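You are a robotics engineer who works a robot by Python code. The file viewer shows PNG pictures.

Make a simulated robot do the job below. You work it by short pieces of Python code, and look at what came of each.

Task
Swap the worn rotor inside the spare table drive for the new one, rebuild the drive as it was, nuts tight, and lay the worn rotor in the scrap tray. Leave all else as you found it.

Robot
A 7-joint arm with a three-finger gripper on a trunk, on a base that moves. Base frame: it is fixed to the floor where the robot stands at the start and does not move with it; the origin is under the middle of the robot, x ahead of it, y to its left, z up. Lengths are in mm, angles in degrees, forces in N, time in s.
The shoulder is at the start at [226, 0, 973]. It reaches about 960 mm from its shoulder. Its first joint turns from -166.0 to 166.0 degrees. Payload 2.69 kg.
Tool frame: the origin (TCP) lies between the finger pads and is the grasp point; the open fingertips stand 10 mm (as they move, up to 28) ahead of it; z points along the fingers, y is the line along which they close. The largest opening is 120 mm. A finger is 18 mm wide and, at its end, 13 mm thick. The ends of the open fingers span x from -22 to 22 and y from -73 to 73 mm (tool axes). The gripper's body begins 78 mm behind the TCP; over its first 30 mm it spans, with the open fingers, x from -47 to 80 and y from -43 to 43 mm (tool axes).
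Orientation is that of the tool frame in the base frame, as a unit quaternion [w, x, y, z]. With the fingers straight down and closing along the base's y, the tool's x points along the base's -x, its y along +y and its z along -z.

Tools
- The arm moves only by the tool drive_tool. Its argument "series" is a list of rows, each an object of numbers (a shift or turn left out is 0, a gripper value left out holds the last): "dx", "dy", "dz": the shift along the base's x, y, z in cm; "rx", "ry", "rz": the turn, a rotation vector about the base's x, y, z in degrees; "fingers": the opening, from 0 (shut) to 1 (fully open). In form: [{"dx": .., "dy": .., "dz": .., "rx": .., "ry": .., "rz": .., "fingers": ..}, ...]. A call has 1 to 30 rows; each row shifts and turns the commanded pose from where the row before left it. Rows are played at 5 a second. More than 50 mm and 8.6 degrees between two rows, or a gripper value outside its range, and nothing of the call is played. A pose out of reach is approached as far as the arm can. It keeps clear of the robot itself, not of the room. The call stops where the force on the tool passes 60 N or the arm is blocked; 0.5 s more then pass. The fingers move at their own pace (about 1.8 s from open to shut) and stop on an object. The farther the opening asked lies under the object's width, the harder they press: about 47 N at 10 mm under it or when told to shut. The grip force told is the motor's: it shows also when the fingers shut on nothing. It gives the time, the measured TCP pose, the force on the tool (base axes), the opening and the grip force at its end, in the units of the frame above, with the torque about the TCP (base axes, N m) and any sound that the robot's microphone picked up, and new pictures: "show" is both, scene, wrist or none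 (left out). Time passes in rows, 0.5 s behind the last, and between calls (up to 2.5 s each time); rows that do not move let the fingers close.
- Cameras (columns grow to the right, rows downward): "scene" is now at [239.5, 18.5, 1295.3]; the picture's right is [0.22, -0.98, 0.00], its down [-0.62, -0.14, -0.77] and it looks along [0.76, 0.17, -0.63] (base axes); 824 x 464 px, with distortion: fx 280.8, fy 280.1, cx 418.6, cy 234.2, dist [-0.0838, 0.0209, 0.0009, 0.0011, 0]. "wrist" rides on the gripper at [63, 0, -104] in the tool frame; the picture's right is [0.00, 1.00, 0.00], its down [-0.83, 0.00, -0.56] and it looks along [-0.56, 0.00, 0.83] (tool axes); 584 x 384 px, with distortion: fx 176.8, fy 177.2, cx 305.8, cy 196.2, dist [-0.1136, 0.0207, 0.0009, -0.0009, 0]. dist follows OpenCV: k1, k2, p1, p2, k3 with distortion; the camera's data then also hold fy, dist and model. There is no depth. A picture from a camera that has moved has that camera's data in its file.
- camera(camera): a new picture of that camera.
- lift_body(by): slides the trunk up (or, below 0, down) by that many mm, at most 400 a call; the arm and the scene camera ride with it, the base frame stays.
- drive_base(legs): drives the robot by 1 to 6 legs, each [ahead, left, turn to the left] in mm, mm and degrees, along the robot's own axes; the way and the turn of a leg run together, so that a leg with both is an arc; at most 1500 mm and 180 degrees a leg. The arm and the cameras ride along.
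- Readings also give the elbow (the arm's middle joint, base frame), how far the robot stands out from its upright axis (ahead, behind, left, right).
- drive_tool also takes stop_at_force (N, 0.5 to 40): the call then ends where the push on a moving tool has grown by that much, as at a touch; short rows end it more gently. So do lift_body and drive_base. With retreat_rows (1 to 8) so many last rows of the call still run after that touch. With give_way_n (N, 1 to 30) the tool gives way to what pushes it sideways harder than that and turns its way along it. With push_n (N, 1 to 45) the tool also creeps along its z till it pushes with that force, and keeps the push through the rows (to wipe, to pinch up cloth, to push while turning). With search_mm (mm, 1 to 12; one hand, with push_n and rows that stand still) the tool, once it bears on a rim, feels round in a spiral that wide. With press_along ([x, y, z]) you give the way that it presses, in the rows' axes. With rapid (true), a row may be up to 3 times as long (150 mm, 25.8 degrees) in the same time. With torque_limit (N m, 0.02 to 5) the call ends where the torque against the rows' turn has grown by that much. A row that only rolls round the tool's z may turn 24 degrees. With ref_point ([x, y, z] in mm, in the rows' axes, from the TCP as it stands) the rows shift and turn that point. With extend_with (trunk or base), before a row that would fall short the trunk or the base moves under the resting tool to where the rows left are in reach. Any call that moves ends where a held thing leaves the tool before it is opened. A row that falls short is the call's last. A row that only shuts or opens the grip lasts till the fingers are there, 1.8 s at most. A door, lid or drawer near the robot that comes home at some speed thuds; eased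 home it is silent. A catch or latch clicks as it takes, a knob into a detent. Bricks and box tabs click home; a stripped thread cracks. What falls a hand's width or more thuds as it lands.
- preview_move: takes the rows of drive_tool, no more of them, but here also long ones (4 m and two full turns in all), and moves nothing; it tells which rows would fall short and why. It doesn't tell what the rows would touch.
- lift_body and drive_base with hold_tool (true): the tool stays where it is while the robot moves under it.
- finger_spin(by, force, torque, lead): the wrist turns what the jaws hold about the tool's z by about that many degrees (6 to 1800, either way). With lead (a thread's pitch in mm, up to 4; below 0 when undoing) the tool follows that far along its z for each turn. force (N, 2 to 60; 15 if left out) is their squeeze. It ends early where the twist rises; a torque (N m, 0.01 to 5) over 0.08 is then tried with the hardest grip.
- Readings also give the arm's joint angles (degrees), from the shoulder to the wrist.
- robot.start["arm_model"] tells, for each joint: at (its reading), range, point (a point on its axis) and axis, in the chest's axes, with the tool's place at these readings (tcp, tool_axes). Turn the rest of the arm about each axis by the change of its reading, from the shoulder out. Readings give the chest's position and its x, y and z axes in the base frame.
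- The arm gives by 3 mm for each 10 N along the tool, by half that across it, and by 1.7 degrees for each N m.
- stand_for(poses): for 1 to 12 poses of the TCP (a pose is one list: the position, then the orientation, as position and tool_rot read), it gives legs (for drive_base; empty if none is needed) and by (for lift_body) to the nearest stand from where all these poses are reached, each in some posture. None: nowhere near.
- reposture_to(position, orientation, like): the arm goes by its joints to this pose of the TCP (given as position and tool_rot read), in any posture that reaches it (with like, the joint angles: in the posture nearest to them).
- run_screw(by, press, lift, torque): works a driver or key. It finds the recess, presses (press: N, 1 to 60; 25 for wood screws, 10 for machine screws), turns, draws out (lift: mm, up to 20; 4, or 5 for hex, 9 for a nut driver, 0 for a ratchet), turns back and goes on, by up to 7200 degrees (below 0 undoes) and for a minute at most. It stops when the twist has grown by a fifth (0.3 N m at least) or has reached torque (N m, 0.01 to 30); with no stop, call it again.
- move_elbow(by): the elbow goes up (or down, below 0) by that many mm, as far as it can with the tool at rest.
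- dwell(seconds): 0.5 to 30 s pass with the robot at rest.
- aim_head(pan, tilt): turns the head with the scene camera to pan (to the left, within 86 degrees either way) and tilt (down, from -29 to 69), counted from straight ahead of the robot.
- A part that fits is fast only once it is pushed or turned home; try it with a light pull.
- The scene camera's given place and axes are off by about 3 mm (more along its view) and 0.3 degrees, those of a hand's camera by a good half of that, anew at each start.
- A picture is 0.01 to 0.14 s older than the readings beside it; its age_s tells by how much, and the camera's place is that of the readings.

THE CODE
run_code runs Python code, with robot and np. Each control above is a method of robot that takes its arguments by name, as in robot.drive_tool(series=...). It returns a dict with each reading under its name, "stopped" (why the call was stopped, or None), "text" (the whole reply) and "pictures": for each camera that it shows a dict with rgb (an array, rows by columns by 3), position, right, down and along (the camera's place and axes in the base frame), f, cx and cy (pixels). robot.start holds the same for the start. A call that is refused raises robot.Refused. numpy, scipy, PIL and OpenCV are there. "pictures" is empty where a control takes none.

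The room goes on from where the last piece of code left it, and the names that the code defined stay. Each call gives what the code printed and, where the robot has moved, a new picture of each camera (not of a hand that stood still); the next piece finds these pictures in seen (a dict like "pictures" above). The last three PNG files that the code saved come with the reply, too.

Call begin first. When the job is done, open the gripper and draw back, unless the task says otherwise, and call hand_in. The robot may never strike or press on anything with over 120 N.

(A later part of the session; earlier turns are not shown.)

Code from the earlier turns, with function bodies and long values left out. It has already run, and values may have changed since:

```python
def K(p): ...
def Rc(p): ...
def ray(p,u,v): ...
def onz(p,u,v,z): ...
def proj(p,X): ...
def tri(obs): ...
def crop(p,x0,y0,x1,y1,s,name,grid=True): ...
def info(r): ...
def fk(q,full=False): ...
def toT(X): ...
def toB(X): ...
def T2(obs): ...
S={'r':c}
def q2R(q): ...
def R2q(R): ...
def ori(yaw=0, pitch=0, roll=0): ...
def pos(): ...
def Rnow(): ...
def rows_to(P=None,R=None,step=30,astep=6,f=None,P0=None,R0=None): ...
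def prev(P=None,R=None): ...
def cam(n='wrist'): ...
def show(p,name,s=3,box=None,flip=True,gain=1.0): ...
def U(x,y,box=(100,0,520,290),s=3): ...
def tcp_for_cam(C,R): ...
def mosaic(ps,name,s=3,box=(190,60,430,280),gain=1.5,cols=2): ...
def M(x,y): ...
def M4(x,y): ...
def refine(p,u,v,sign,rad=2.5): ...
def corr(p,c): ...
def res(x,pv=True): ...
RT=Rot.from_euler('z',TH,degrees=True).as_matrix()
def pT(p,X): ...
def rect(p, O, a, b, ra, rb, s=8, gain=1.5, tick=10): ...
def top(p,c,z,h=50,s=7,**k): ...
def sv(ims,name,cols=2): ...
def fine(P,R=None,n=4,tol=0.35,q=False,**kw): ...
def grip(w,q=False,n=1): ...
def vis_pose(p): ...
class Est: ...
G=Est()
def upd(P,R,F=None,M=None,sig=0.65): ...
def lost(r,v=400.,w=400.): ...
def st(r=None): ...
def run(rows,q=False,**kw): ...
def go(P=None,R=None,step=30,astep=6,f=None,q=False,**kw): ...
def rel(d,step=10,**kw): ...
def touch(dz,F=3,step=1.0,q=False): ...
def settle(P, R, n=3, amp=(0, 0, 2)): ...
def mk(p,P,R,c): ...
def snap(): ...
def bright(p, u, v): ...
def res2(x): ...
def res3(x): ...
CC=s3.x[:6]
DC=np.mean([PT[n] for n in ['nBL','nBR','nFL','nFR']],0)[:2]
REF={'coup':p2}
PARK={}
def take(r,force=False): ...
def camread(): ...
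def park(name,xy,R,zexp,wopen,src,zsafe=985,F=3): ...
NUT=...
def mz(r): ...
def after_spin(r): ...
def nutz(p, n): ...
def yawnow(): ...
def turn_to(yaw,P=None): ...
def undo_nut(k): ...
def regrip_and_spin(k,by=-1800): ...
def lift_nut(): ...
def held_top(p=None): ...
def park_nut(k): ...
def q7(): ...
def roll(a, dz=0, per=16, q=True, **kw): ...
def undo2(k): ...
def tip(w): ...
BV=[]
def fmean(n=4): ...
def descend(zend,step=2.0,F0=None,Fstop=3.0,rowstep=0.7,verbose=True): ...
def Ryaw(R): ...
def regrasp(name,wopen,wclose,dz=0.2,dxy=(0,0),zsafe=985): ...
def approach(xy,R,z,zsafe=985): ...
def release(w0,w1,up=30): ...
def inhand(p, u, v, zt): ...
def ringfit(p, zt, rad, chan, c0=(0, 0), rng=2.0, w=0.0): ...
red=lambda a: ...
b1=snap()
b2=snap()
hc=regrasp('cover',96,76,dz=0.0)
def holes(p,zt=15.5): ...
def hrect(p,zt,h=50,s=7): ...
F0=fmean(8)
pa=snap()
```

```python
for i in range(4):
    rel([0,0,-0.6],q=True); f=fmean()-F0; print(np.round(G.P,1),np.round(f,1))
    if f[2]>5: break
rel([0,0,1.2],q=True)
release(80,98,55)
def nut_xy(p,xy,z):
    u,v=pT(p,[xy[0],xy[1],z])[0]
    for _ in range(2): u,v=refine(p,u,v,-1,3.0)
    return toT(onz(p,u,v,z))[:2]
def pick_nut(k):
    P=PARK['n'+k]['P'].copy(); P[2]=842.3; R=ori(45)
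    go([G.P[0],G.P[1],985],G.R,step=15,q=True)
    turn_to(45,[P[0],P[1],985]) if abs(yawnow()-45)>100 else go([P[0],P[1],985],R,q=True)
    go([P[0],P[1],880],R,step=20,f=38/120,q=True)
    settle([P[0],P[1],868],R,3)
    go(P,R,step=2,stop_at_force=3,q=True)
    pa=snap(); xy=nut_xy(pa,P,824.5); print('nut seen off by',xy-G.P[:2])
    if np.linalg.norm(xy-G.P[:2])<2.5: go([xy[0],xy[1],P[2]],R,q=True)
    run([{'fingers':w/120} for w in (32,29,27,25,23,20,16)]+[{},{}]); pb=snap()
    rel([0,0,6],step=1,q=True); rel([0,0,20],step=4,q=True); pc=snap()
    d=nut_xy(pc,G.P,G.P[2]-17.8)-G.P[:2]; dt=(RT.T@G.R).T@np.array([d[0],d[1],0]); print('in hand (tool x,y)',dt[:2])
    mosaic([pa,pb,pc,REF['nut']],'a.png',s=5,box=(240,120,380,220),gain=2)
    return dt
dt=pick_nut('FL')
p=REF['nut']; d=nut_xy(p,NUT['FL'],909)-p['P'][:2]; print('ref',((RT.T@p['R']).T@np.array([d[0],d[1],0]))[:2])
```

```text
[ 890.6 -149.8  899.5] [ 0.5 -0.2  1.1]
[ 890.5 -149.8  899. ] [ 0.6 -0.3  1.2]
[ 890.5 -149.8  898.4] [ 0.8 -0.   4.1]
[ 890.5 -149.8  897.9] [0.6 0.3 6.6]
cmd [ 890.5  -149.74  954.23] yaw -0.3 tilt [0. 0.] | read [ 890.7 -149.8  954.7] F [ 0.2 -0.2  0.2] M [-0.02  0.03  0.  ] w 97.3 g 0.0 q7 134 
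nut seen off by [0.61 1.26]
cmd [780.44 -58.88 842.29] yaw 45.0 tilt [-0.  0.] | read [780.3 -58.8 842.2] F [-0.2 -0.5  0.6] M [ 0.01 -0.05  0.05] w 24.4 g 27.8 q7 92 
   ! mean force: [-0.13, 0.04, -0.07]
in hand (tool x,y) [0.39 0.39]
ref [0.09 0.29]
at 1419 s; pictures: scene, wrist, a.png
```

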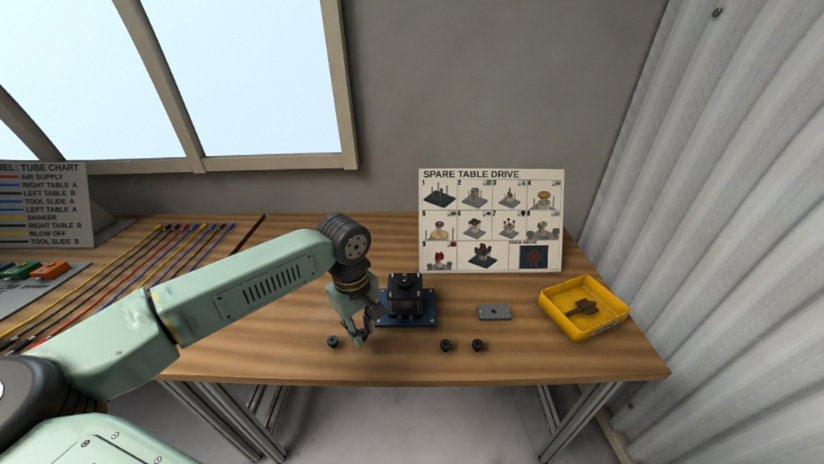

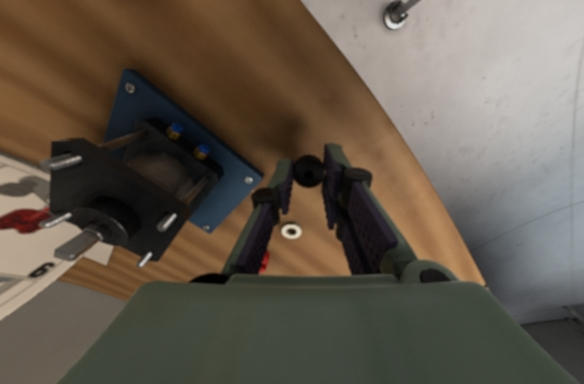

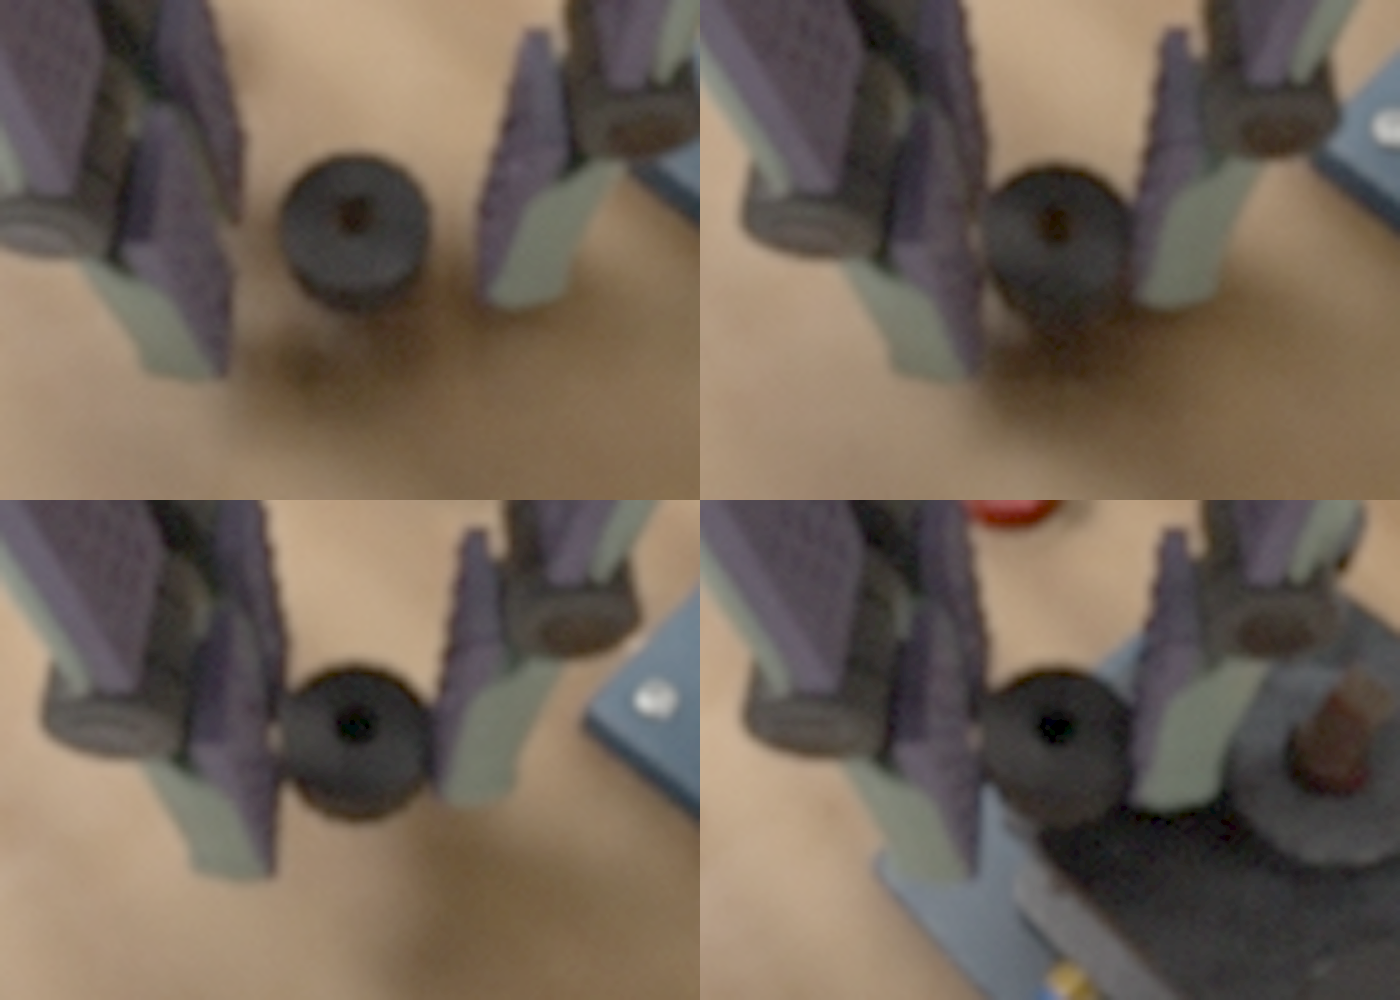

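```python
def nut_onto(k,dt):
    n=NUT[k]
    go([G.P[0],G.P[1],985],G.R,step=15,q=True)
    go([n[0],n[1],985],ori(45),step=20,q=True)
    turn_to(yawnow()+q7()+155); y0=yawnow(); R=ori(y0)
    off=(RT.T@R)@np.array([dt[0],dt[1],0])*0.7; xy=n-off[:2]
    go([xy[0],xy[1],955],R,step=8,q=True); settle([xy[0],xy[1],945],R,5); st()
    F0=fmean(8)
    ok=descend(926,3,F0,2.5,rowstep=0.6)
    return F0,y0
F0,y0=nut_onto('FL',dt)
pa=snap(); print(nutz(pa,NUT['FL'])); mosaic([pa],'a.png',s=5,box=(240,100,380,240),gain=2,cols=1)
```

```text
cmd [ 858.32 -117.91  945.  ] yaw -67.6 tilt [0. 0.] | read [ 858.3 -117.7  946.1] F [-0.5  0.7  0.1] M [-0.   -0.01  0.02] w 24.4 g 27.5 q7 -156 
[ 858.4 -117.9  942. ] [ 0.2 -0.2  0.1] 
[ 858.4 -118.   938.9] [ 0.3 -0.1 -0.1] 
[ 858.5 -118.   935.9] [-0.  -0.3  0.2] 
[ 858.5 -118.   933. ] [-0.1 -0.  -0.6] 
[ 858.5 -118.   930.4] [ 0.1 -0.2 -2. ] STOP
(np.float64(912.8000000000052), np.float64(0.008388996464417708))
at 1450 s; pictures: scene, wrist, a.png
```

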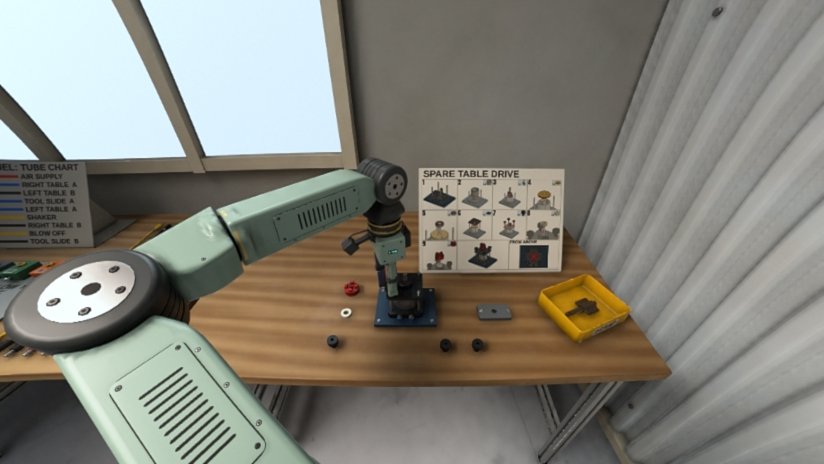

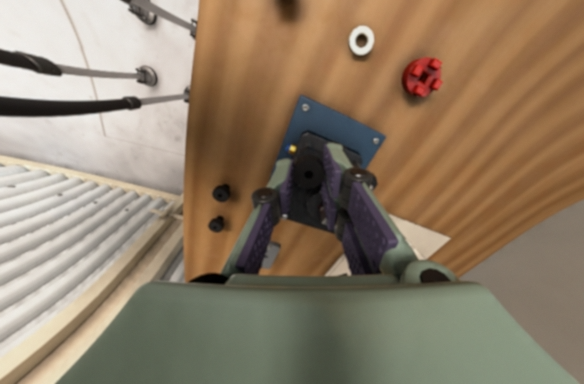

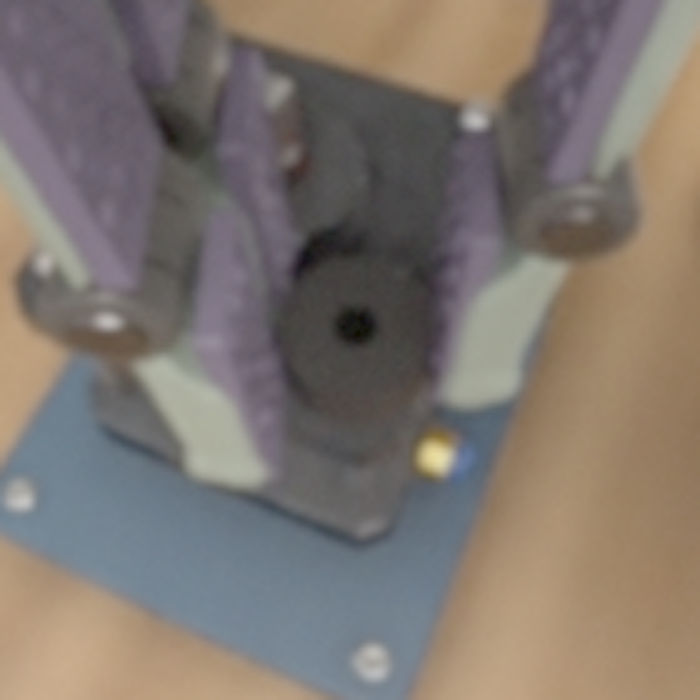

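```python
def mm(n=4):
    # mean force and several torque samples at rest
    f=fmean(n); ms=[mz(S['r'])]
    for _ in range(2): r=run([{}],q=True); ms.append(mz(r))
    return f,float(np.mean(ms))
def stroke(total,chunk=62,Mstop=0.07,verbose=True):
    done=0
    while done<total-0.5:
        a=min(chunk,total-done)
        r=roll(-a,-a/360,torque_limit=0.2); done+=a
        f,m=mm()
        if verbose: print('  ',round(done),np.round(G.P,1),'F',np.round(f,1),'M %.2f'%m,r['stopped'] or '')
        if r['stopped'] or m>Mstop: return done,True
    return done,False
rel([0,0,-1.5],q=True); print(fmean())
print(stroke(310))
rel([0,0,2.5],step=0.6,q=True); print('pull',fmean()); rel([0,0,-1.7],step=0.6,q=True); print(fmean())
print(nutz(snap(),NUT['FL']))
```

```text
[0.34 0.25 2.38]
   62 [ 858.5 -118.   929.6] F [-2.8  0.3  0.3] M 0.03 
   124 [ 858.4 -117.9  929.5] F [-2.   3.   0.3] M 0.02 
   186 [ 858.5 -117.8  929.4] F [0.1 3.3 0.5] M 0.01 
   248 [ 858.7 -117.8  929.5] F [0.3 2.8 0.5] M 0.02 
   310 [ 858.9 -117.9  929.1] F [-0.4  0.3 -0.4] M -0.02 
(310, False)
pull [-0.97  0.22 -5.56]
[-0.87 -0.16 -3.04]
(np.float64(912.9000000000052), np.float64(0.6414743024347417))
at 1472 s; pictures: scene, wrist
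```

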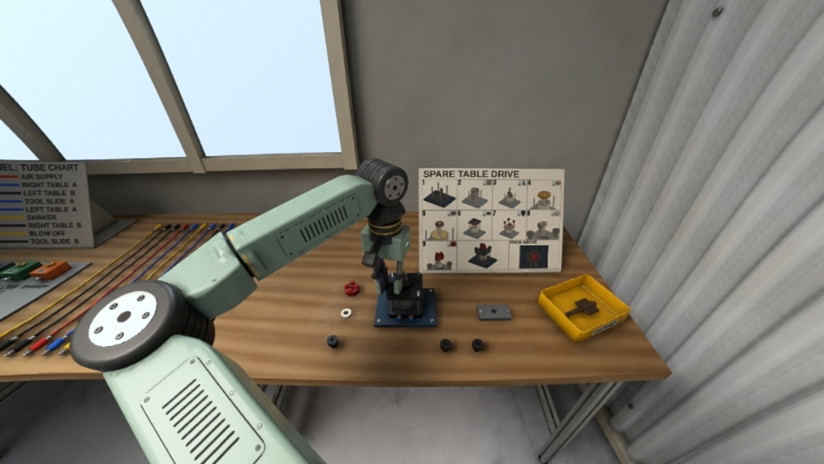

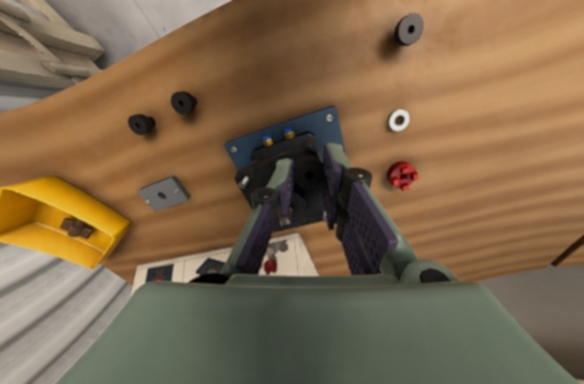

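```python
TURN={'FL':310}; Z0={'FL':930.4}; Y0={'FL':y0}
def rewind(k,yaw=None):
    n=NUT[k]; z=Z0[k]-TURN[k]/360
    grip(32,q=True); yaw=Y0[k] if yaw is None else yaw
    turn_to(yaw,[n[0],n[1],z]); go([n[0],n[1],z],ori(yaw),q=True)
def more(k,a,chunk=155,w=17):
    rewind(k); h=nutz(snap(),NUT[k]); grip(w,q=True)
    d,stp=stroke(a,chunk); TURN[k]+=d; print(k,'top before',np.round(h,1),'turned',TURN[k],stp); return stp
for i in range(3):
    if more('FL',310): break
grip(34,q=True); print(nutz(snap(),NUT['FL']))
rel([0,0,30],step=4,stop_at_force=4)
```

```text
155 [ 858.5 -117.6  929.4] F [-3.7  2.5 -0.4] M 0.03 
   310 [ 858.5 -117.6  929.5] F [-1.3 -0.1 -2.7] M -0.03 
FL top before [910.1   0.8] turned 620 False
   155 [ 858.3 -117.6  928.8] F [-2.7  2.9  0. ] M 0.03 
   310 [ 858.5 -117.3  928.5] F [-1.2 -0.4 -2.6] M -0.03 
FL top before [910.6   0.1] turned 930 False
   155 [ 858.2 -117.7  927.9] F [0.4 3.3 0.2] M 0.01 
   310 [ 858.7 -118.2  928.2] F [-0.4 -0.1  0.2] M -0.01 
FL top before [907.4   0.5] turned 1240 False
(np.float64(909.9000000000045), np.float64(0.23360625133509572))
cmd [ 858.61 -118.18  958.64] yaw -17.6 tilt [ 0.1 -0. ] | read [ 857.8 -118.1  959.4] F [-0.5 -0.5  0.9] M [ 0.01  0.01 -0.01] w 34.3 g 0.1 q7 151
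at 1545 s; pictures: scene, wrist
```

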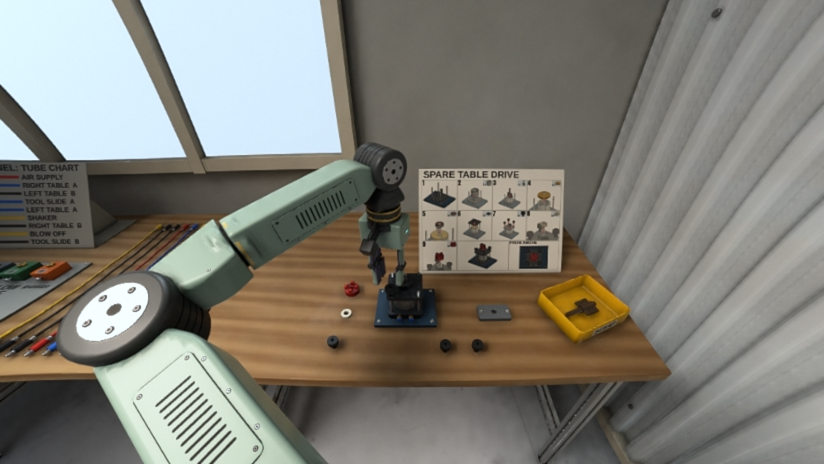

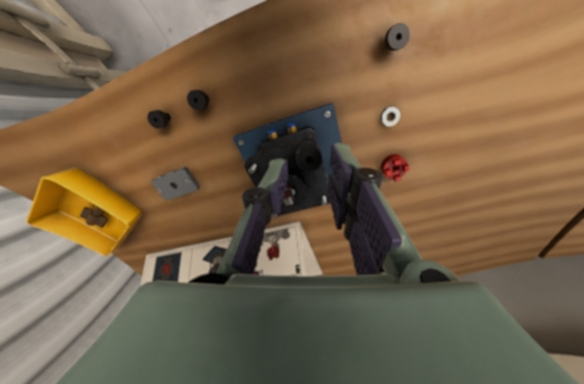

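```python
dt=pick_nut('BR')
F0,y0=nut_onto('BR',dt)
pa=snap(); print(nutz(pa,NUT['BR']))
```

```text
nut seen off by [-0.42  1.27]
cmd [ 769.85 -308.95  842.29] yaw 45.0 tilt [-0. -0.] | read [ 771.  -309.7  842.1] F [0.2 0.7 0.2] M [ 0.02  0.01 -0.01] w 24.5 g 27.0 q7 55 
   ! mean force: [0.05, 0.0, -0.03]
in hand (tool x,y) [0.38 0.22]
cmd [ 922.09 -181.98  945.  ] yaw -71.4 tilt [0. 0.] | read [ 921.4 -182.5  946.4] F [-0.1 -0.2 -0.3] M [0.02 0.03 0.03] w 24.5 g 26.6 q7 -153 
[ 922.1 -182.   941.9] [-0.4 -0.   0.1] 
[ 922.1 -182.   938.9] [ 0.2  0.1 -0.1] 
[ 922.1 -182.   936. ] [ 0.3 -0.6  1.1] 
[ 922.1 -182.1  933. ] [ 0.3 -0.1  0.4] 
[ 922.1 -182.   930. ] [ 0.6 -1.3  1.2] 
[ 922.2 -182.   929.9] [ 0.3 -0.   0.5] STOP
(np.float64(911.5000000000049), np.float64(0.20914427688501633))
at 1596 s; pictures: scene, wrist, a.png
```

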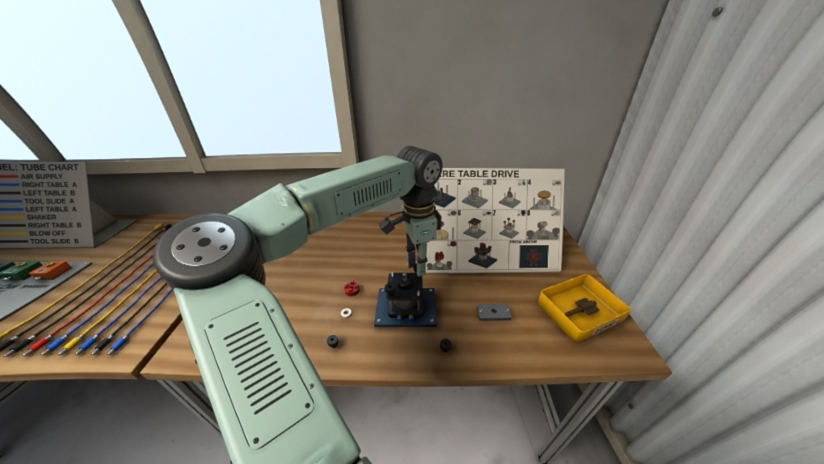

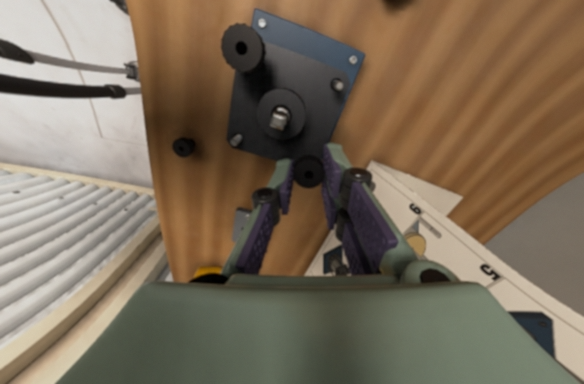

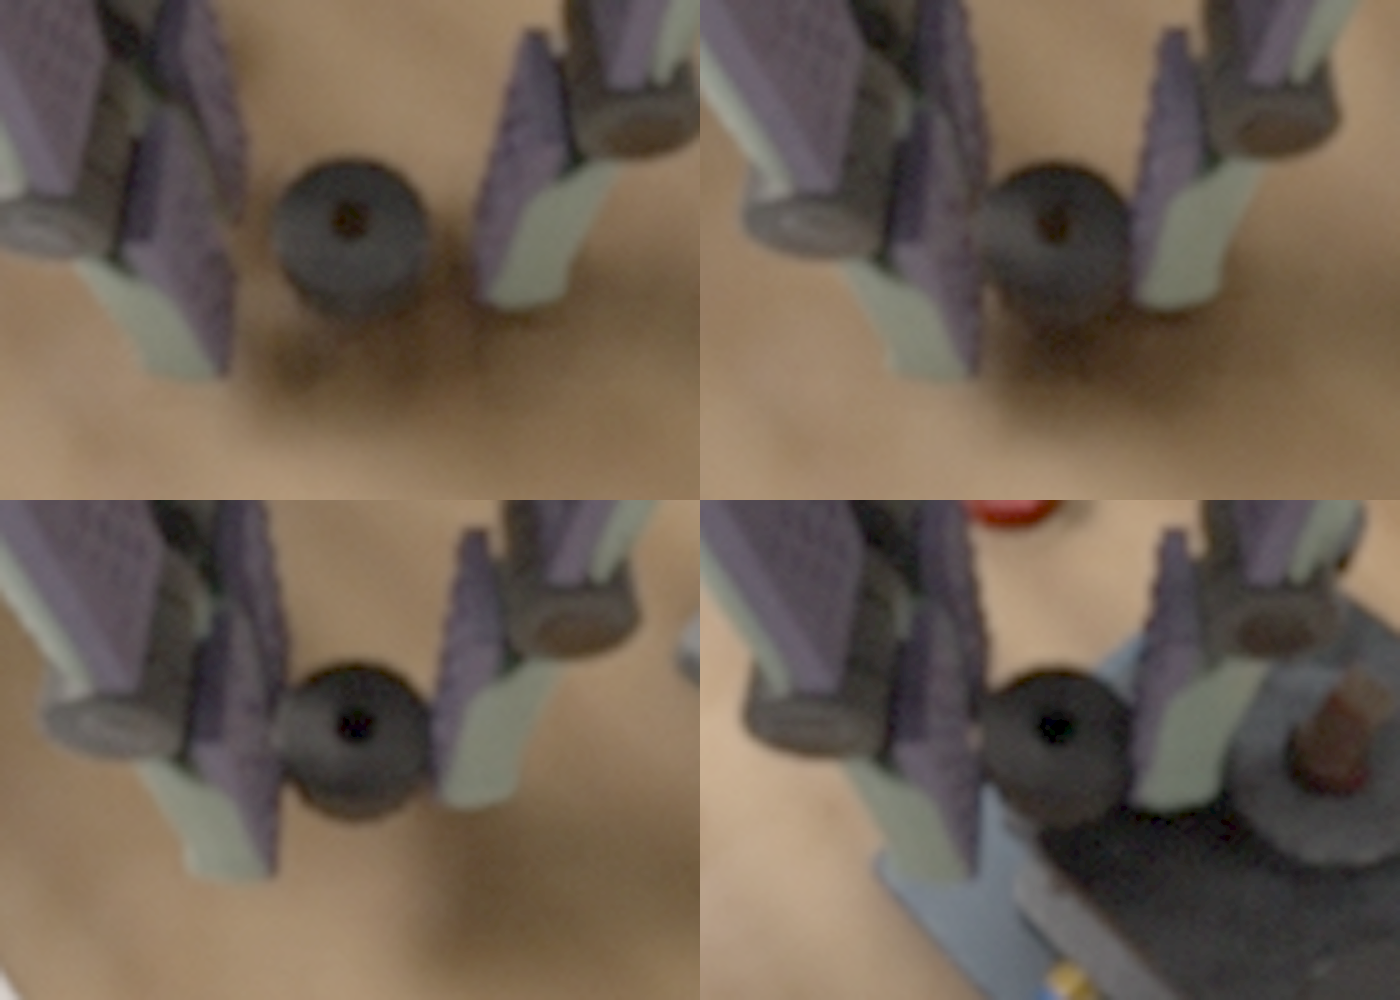

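```python
def start_nut(k,y0):
    Z0[k]=930.4; Y0[k]=y0
    rel([0,0,-1.2],q=True); print('push',fmean())
    d,stp=stroke(305,102); TURN[k]=d
    if stp: return False
    rel([0,0,2.5],step=0.6,q=True); f=fmean(); print('pull',f); rel([0,0,-2],step=0.6,q=True)
    if f[2]>-2.5: return False
    for i in range(3):
        if more(k,305): break
    grip(34,q=True); print(nutz(snap(),NUT[k]))
    rel([0,0,30],step=4,stop_at_force=4); return True
print(start_nut('BR',y0))
```

```text
push [ 0.59 -0.03  2.32]
   102 [ 922.3 -182.   929.1] F [-2.8  0.6  0.7] M 0.03 
   204 [ 922.2 -181.8  929.1] F [3.  2.5 0.3] M 0.03 
   305 [ 922.1 -182.   929. ] F [2.6 0.6 0.3] M -0.01 
pull [ 2.93  0.69 -5.29]
   155 [ 922.2 -181.7  929.4] F [ 3.2  0.4 -0.2] M 0.01 
   305 [ 922.3 -182.   929.1] F [-0.1 -0.2  0.1] M -0.03 
BR top before [911.    0.6] turned 610 False
   155 [ 922.  -181.7  928.8] F [3.8 1.  0.4] M 0.01 
   305 [ 922.  -181.8  928.3] F [-0.2 -0.   0. ] M -0.04 
BR top before [910.8   0.3] turned 915 False
   155 [ 922.1 -181.9  928. ] F [ 2.6 -0.2 -2.1] M -0.01 
   305 [ 922.1 -181.6  927.8] F [ 0.2 -2.7 -2. ] M 0.00 
BR top before [910.2   0.3] turned 1220 False
(np.float64(909.6000000000045), np.float64(0.09837844660602194))
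cmd [ 921.83 -181.62  958.55] yaw -16.4 tilt [-0.1 -0.1] | read [ 921.5 -182.6  959.7] F [ 0.   0.3 -0.3] M [ 0.01 -0.    0.01] w 33.8 g 0.1 q7 148 
True
at 1684 s; pictures: scene, wrist
```

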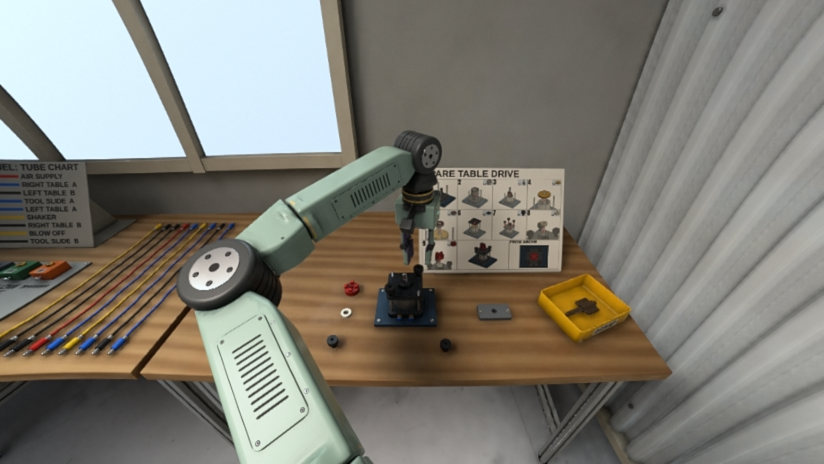

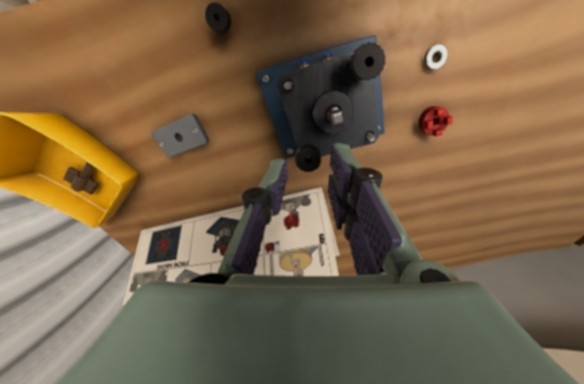

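```python
dt=pick_nut('FR')
if np.linalg.norm(dt)<1.2 and 23<S['r']['grip_width']<26:
    F0,y0=nut_onto('FR',dt)
    if 929<G.P[2]<932: print(start_nut('FR',y0))
```

```text
nut seen off by [0.06 0.06]
cmd [ 769.89 -239.71  842.3 ] yaw 45.0 tilt [-0.  0.] | read [ 769.7 -240.3  841.3] F [ 0.1 -0.7  0. ] M [-0.04 -0.01  0.01] w 24.1 g 26.4 q7 63 
   ! mean force: [0.03, -0.01, -0.07]
in hand (tool x,y) [0.06 0.55]
cmd [ 857.88 -181.58  945.  ] yaw -77.2 tilt [ 0. -0.] | read [ 857.8 -182.3  945.7] F [-0.5  0.6  0.7] M [0.01 0.02 0.02] w 24.1 g 26.6 q7 -154 
[ 857.9 -181.6  942. ] [-0.3  0.  -0.1] 
[ 857.8 -181.7  939. ] [-0.1  0.   0.1] 
[ 857.9 -181.7  935.9] [-0.4 -0.1 -0.1] 
[ 857.8 -181.6  932.9] [-0.1  0.3 -0.3] 
[ 857.8 -181.7  930.1] [-0.2 -0.5 -0. ] 
[ 857.8 -181.8  931.8] [-0.2 -0.3  0.1] STOP
push [0.11 0.06 2.32]
   102 [ 857.8 -181.8  930.4] F [ 0.3  1.5 -0.1] M -0.01 
   204 [ 857.7 -181.8  930.3] F [3.1 1.4 0.1] M 0.04 
   305 [ 857.8 -181.9  929.8] F [-0.7 -1.2 -0.1] M -0.01 
pull [-1.01 -1.03 -5.69]
   155 [ 858.3 -181.3  929.4] F [ 3.  -0.1  0.1] M 0.02 
   305 [ 858.4 -181.3  929.2] F [-0.5  0.1  0. ] M -0.02 
FR top before [911.8   0.6] turned 610 False
   155 [ 857.9 -181.5  928.9] F [ 0.8  0.7 -0.1] M -0.01 
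   305 [ 857.8 -181.4  928.9] F [ 3.1 -0.1  0. ] M 0.00 
FR top before [909.5   0.9] turned 915 False
   155 [ 858.2 -181.2  927.1] F [-0.1 -0.2  0.1] M -0.03 
cmd [ 858.06 -181.23  927.22] yaw 12.1 tilt [0.  0.2] | read [ 857.7 -181.6  928.2] F [-0.3 -1.3  3.2] M [ 0.07  0.04 -0.02] w 23.8 g 28.5 q7 113 STOP
   ! stopped in row 16: the torque grew by the amount asked; the commanded pose is now the measured one
   305 [ 858.1 -181.2  927.2] F [ 0.1 -0.9  2.5] M -0.02 stopped in row 16: the torque grew by the amount asked; the commanded pose is now the measured one
FR top before [910.5   0.9] turned 1220 True
(np.float64(909.8000000000045), np.float64(1.0084536953070402))
cmd [ 858.04 -181.62  956.98] yaw 12.0 tilt [0.  0.3] | read [ 858.2 -182.   957.3] F [ 0.9 -0.2  0. ] M [-0.02  0.01  0.  ] w 34.0 g 0.0 q7 113 
True
at 1822 s; pictures: scene, wrist, a.png
```

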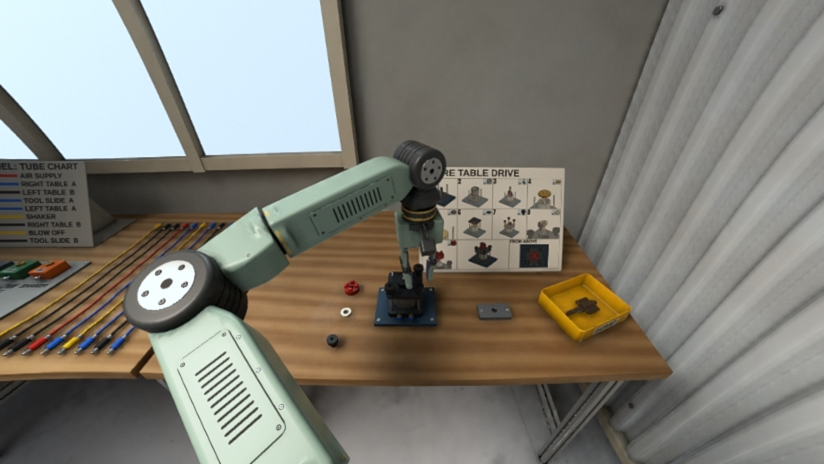

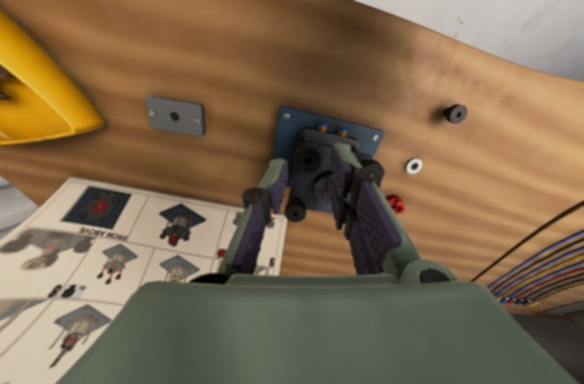

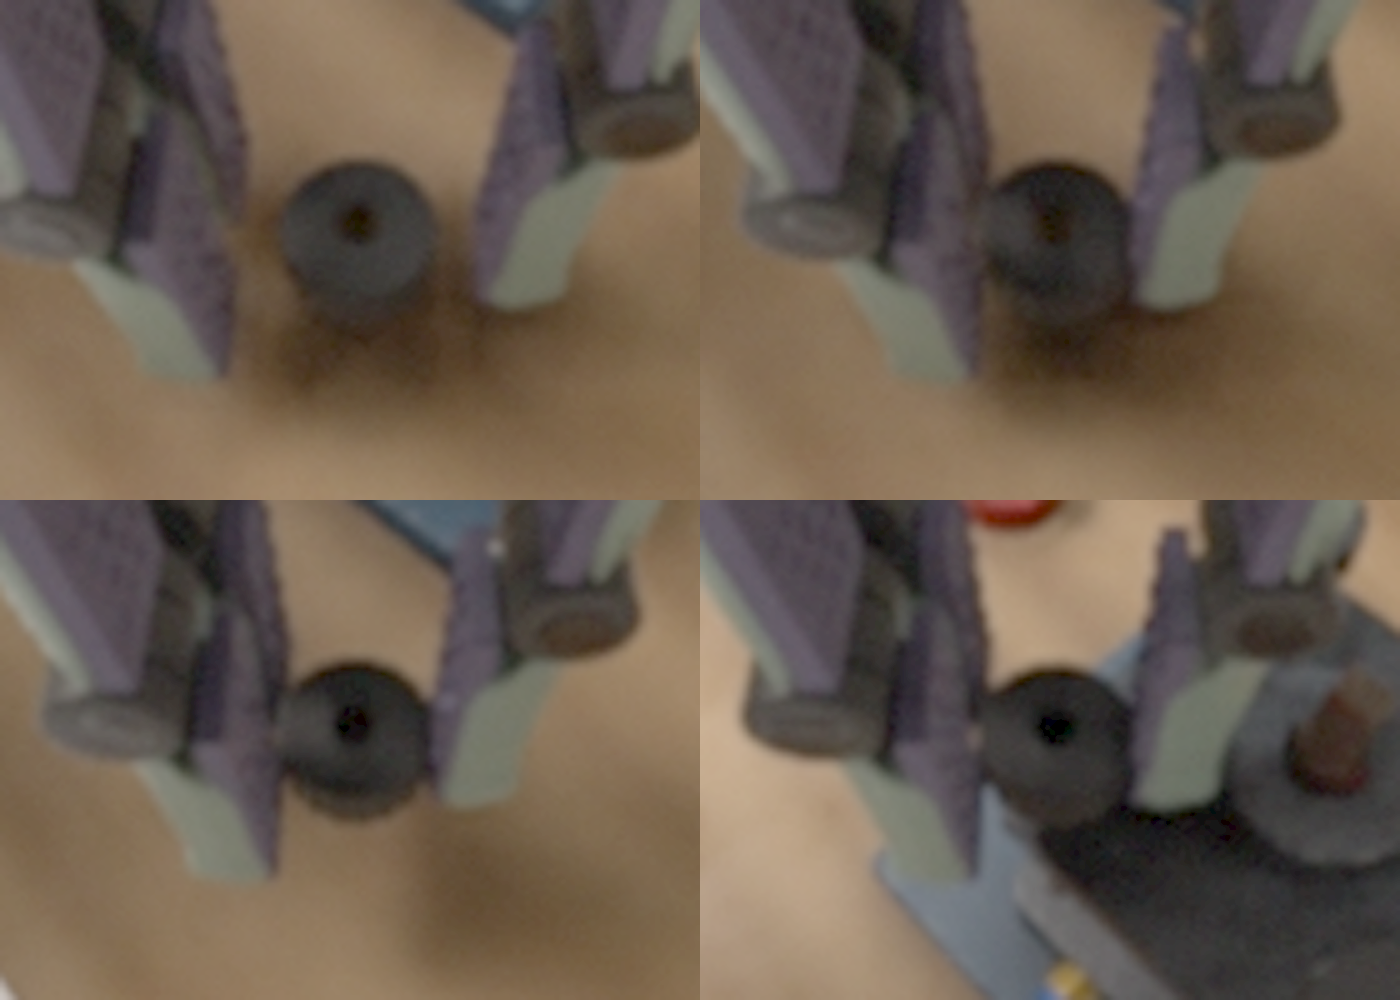

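```python
TURN['FR']=1186
def rewind(k,yaw=None):
    n=NUT[k]; z=max(Z0[k]-TURN[k]/360,929.6)
    grip(32,q=True); yaw=Y0[k] if yaw is None else yaw
    go([G.P[0],G.P[1],z],None,q=True)
    turn_to(yaw,[n[0],n[1],z]); go([n[0],n[1],z],ori(yaw),q=True)
dt=pick_nut('BL')
if np.linalg.norm(dt)<1.2 and 23<S['r']['grip_width']<26:
    F0,y0=nut_onto('BL',dt)
    if 929<G.P[2]<932.3: print(start_nut('BL',y0))
```

```text
nut seen off by [-0.39  0.39]
cmd [779.51  10.4  842.3 ] yaw 45.0 tilt [-0.  0.] | read [779.5  10.7 841.1] F [ 0.8  0.4 -0.8] M [-0.02 -0.01 -0.03] w 24.4 g 27.7 q7 102 
   ! mean force: [0.02, 0.07, 0.03]
in hand (tool x,y) [-0.43  0.49]
cmd [ 921.93 -117.66  945.  ] yaw -63.5 tilt [0. 0.] | read [ 922.3 -117.5  945.1] F [-0.7  0.2 -0.8] M [ 0.01 -0.    0.  ] w 24.4 g 27.8 q7 -154 
[ 921.9 -117.7  942. ] [-0.1 -0.2  0.2] 
[ 922.  -117.7  939. ] [ 0.   0.4 -0.1] 
[ 922.  -117.7  936. ] [-0.1  0.1 -0. ] 
[ 922.  -117.6  933. ] [0.  0.  0.1] 
[ 922.1 -117.7  929.8] [0.2 0.3 0.4] STOP
push [0.06 0.1  2.88]
   102 [ 922.  -117.7  929.4] F [0.4 0.1 0.3] M -0.01 
   204 [ 922.2 -117.8  929.2] F [ 0.1 -0.2  0.4] M -0.01 
   305 [ 922.3 -118.   929. ] F [-0.1  0.5 -0.1] M -0.01 
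pull [-0.9  -0.3  -5.66]
   155 [ 922.6 -117.7  929.7] F [ 0.1  0.7 -0.2] M -0.02 
   305 [ 922.9 -117.7  930. ] F [-0.3 -2.7 -0.1] M -0.01 
BL top before [911.4   0.2] turned 610 False
   155 [ 922.2 -117.9  929.2] F [-0.6  0.   0.3] M 0.01 
   305 [ 922.3 -118.1  928.9] F [-1.4 -3.4 -0.1] M -0.01 
BL top before [911.    0.4] turned 915 False
   155 [ 921.9 -117.6  929.7] F [ 0.5  0.4 -0.1] M 0.01 
   305 [ 922.  -117.6  929.2] F [-0.4 -2.4  0.3] M 0.01 
BL top before [910.2   0. ] turned 1220 False
(np.float64(908.3000000000042), np.float64(0.15162844581471707))
cmd [ 922.29 -117.72  959.74] yaw -8.5 tilt [0. 0.] | read [ 922.8 -118.6  960.5] F [-0.5 -0.   0.3] M [ 0.02  0.01 -0.02] w 34.1 g 0.1 q7 148 
True
at 1961 s; pictures: scene, wrist, a.png
```

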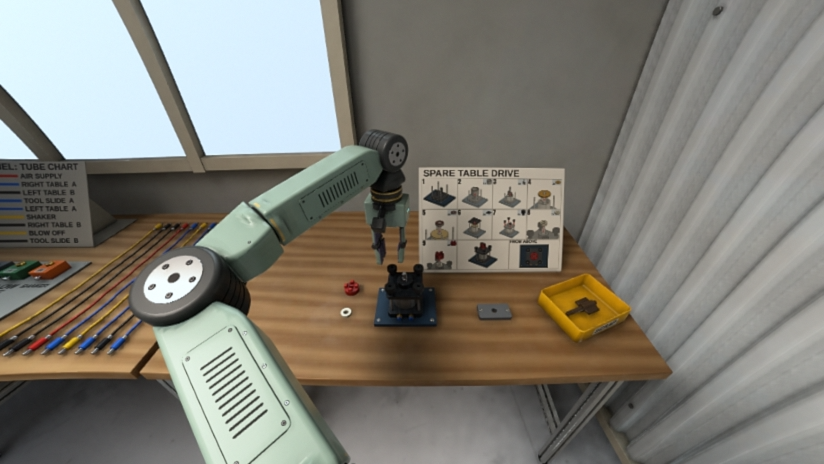

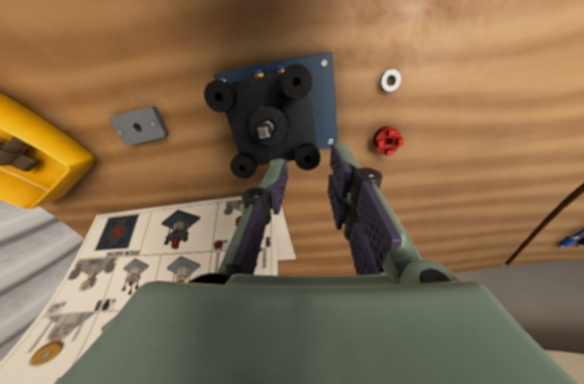

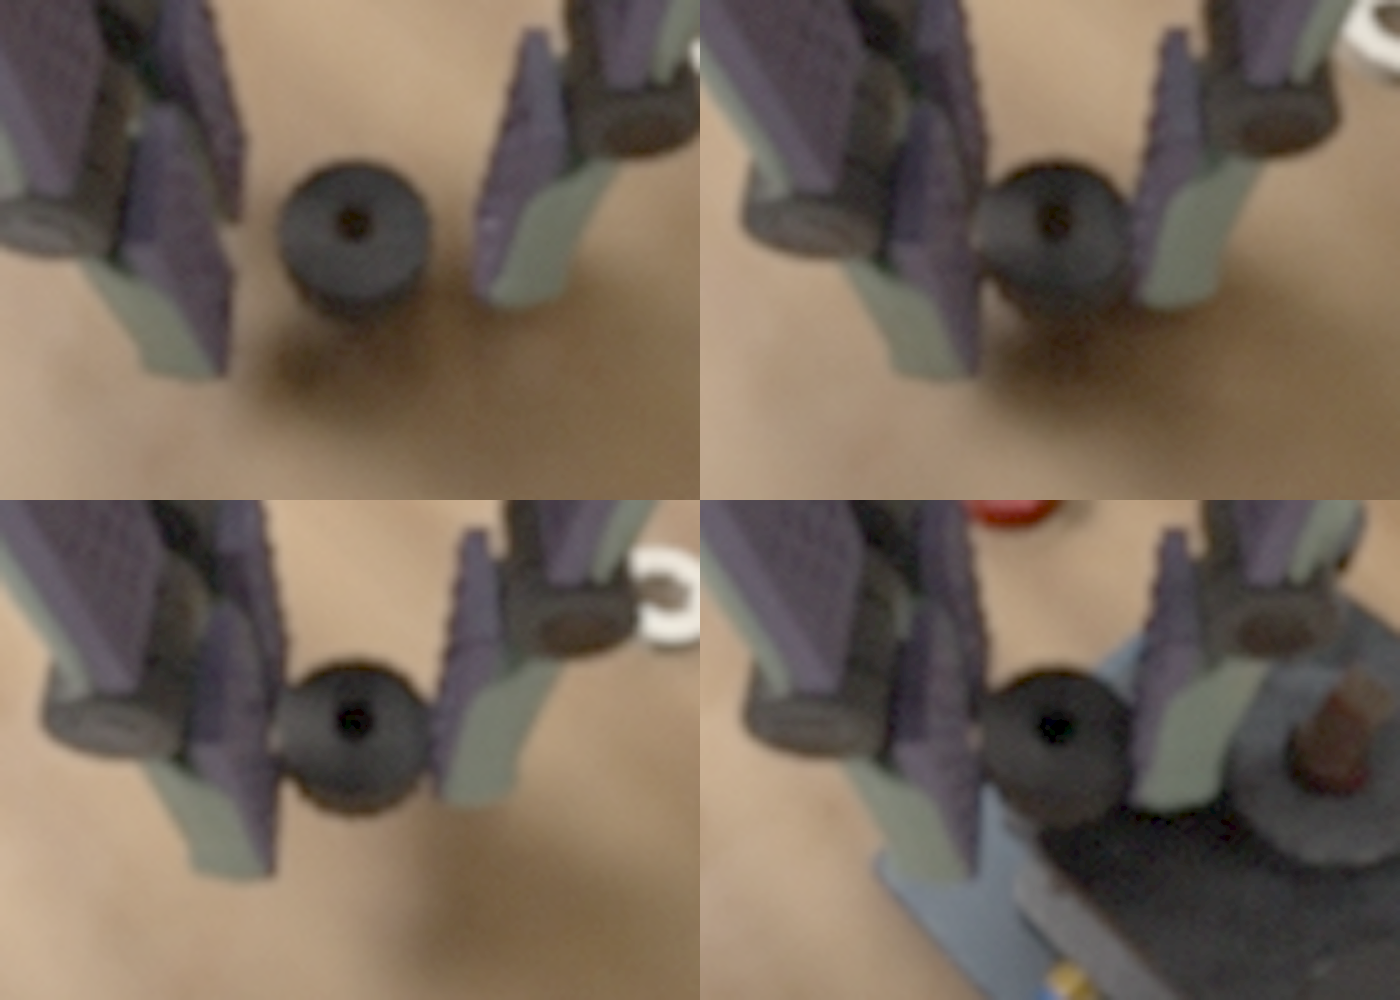

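```python
def mzmean(n=4):
    ms=[mz(S['r'])]
    for _ in range(n-1): r=run([{}],q=True); ms.append(mz(r))
    return float(np.mean(ms))
def tighten(k,amax,Mstop,step=15,yaw=150,w=12):
    n=NUT[k]
    go([G.P[0],G.P[1],952],None,step=6,q=True)
    grip(32,q=True); turn_to(yaw,[n[0],n[1],952]); go([n[0],n[1],942],ori(yaw),q=True)
    r=go([n[0],n[1],928.8],ori(yaw),step=2.5,stop_at_force=4,q=True)
    if r['stopped']: print('blocked'); st(); return None
    grip(w,q=True,n=2); out=[]; done=0; m=0
    while done<amax-0.1:
        a=min(step,amax-done); roll(-a,-a/360,per=5); done+=a; m=mzmean(); out.append('%d:%.2f'%(done,m))
        snd=[l for l in S['r']['text'].split('\n') if 'sound' in l or 'heard' in l or 'crack' in l]
        if snd: print(snd)
        if m>Mstop: break
    TURN[k]+=done; print(k,TURN[k],' '.join(out),'F',np.round(toT(S['r']['contact_force']),1))
    grip(32,q=True); return m
for k in ['FL','BR','FR','BL']: tighten(k,1300-TURN[k],0.06,step=20)
```

```text
FL 1300 20:0.01 40:0.03 60:0.01 F [ 3.8  3.6 -0.8]
BR 1300 20:-0.00 40:0.03 60:0.02 80:0.02 F [2.9 0.9 0.3]
FR 1300 20:-0.03 40:-0.02 60:0.03 80:0.03 100:0.01 114:0.02 F [-0.1 -3.3 -1.5]
BL 1300 20:0.02 40:0.01 60:0.03 80:0.01 F [4.4 1.7 0. ]
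at 2034 s; pictures: scene, wrist
```

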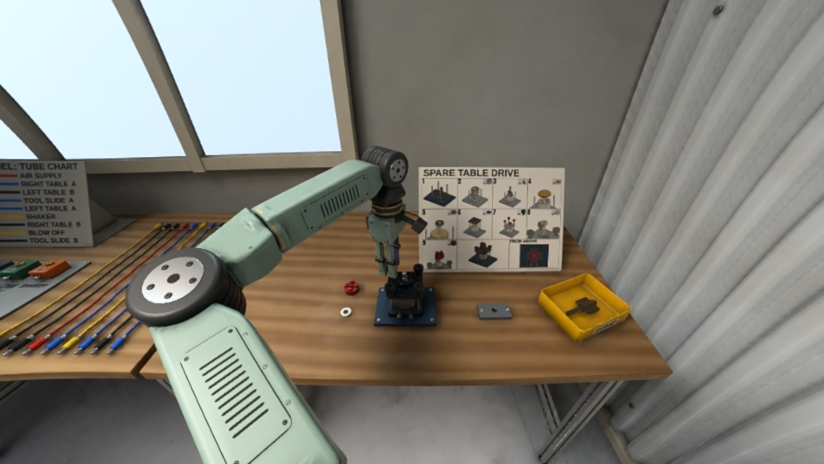

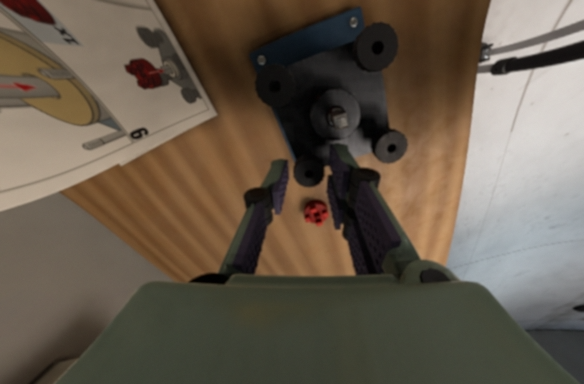

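```python
for rnd in range(2):
    ms=[tighten(k,60,0.07,step=15) for k in ['FL','BR','FR','BL']]
    if max(ms)>0.07: break
```

```text
FL 1360 15:-0.01 30:-0.02 45:0.02 60:0.03 F [ 0.3 -2.7  0.5]
BR 1360 15:0.00 30:-0.02 45:0.00 60:0.01 F [ 1.4 -0.8  1.2]
FR 1360 15:-0.01 30:0.00 45:0.02 60:0.01 F [ 3.4  1.5 -1.2]
BL 1360 15:0.01 30:0.02 45:0.03 60:0.06 F [3.  2.7 0. ]
FL 1420 15:-0.01 30:0.00 45:0.05 60:0.06 F [-1.6 -2.9 -0.1]
BR 1420 15:0.06 30:0.04 45:0.04 60:0.07 F [ 0.4 -0.8 -0.2]
FR 1420 15:0.03 30:0.03 45:0.05 60:0.07 F [ 0.  -2.6 -0.8]
BL 1420 15:0.06 30:0.06 45:0.03 60:0.07 F [-0.  -3.9 -0.6]
at 2158 s; pictures: scene, wrist
```

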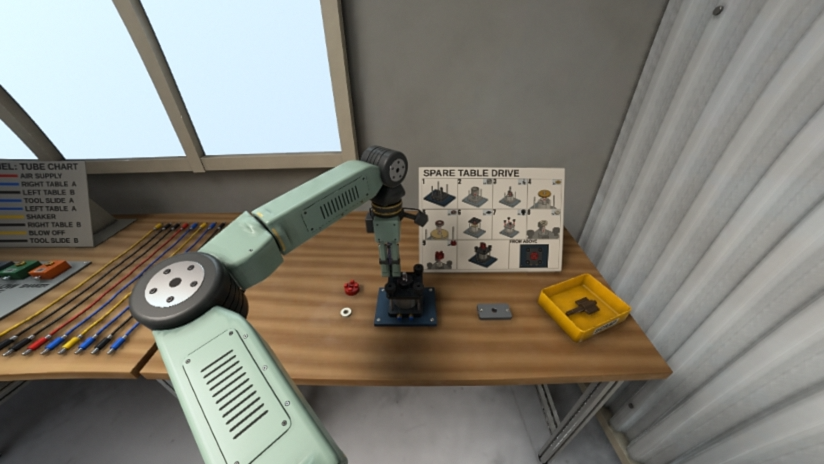

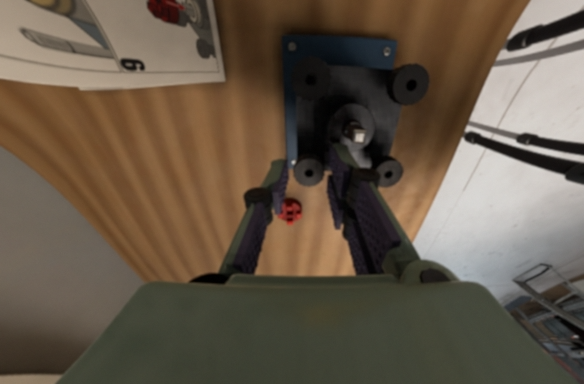

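```python
ms=[tighten(k,30,0.18,step=5) for k in ['FL','BR','FR','BL']]
```

```text
FL 1450 5:0.08 10:0.06 15:0.09 20:0.05 25:0.08 30:0.09 F [0.8 0.4 0.1]
BR 1450 5:0.07 10:0.08 15:0.08 20:0.05 25:0.09 30:0.07 F [0.3 3.1 0.3]
FR 1450 5:0.03 10:0.06 15:0.06 20:0.08 25:0.07 30:0.07 F [-0. -3.  0.]
BL 1450 5:0.06 10:0.08 15:0.06 20:0.07 25:0.05 30:0.08 F [-0.2 -0.   0.4]
at 2223 s; pictures: scene, wrist
```

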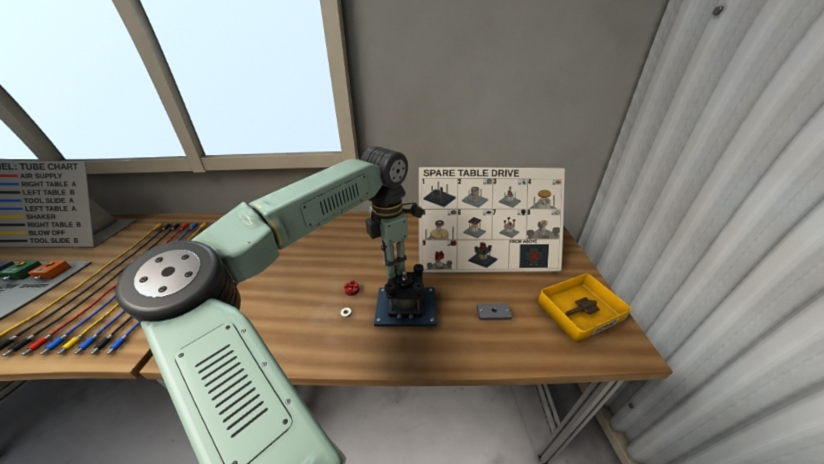

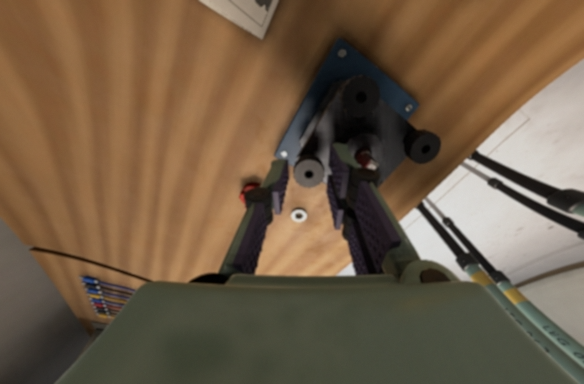

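```python
ms=[tighten(k,40,0.2,step=5) for k in ['FL','BR','FR','BL']]
```

```text
FL 1490 5:0.06 10:0.05 15:0.07 20:0.09 25:0.07 30:0.09 35:0.09 40:0.09 F [-1.5 -0.3 -0.3]
BR 1490 5:0.10 10:0.07 15:0.13 20:0.12 25:0.10 30:0.11 35:0.09 40:0.10 F [-0.3 -0.2  0.2]
FR 1490 5:0.08 10:0.05 15:0.07 20:0.08 25:0.10 30:0.10 35:0.10 40:0.07 F [-1.4 -0.5 -0.1]
BL 1490 5:0.08 10:0.09 15:0.08 20:0.10 25:0.11 30:0.14 35:0.11 40:0.10 F [0.5 2.9 0. ]
at 2301 s; pictures: scene, wrist
```

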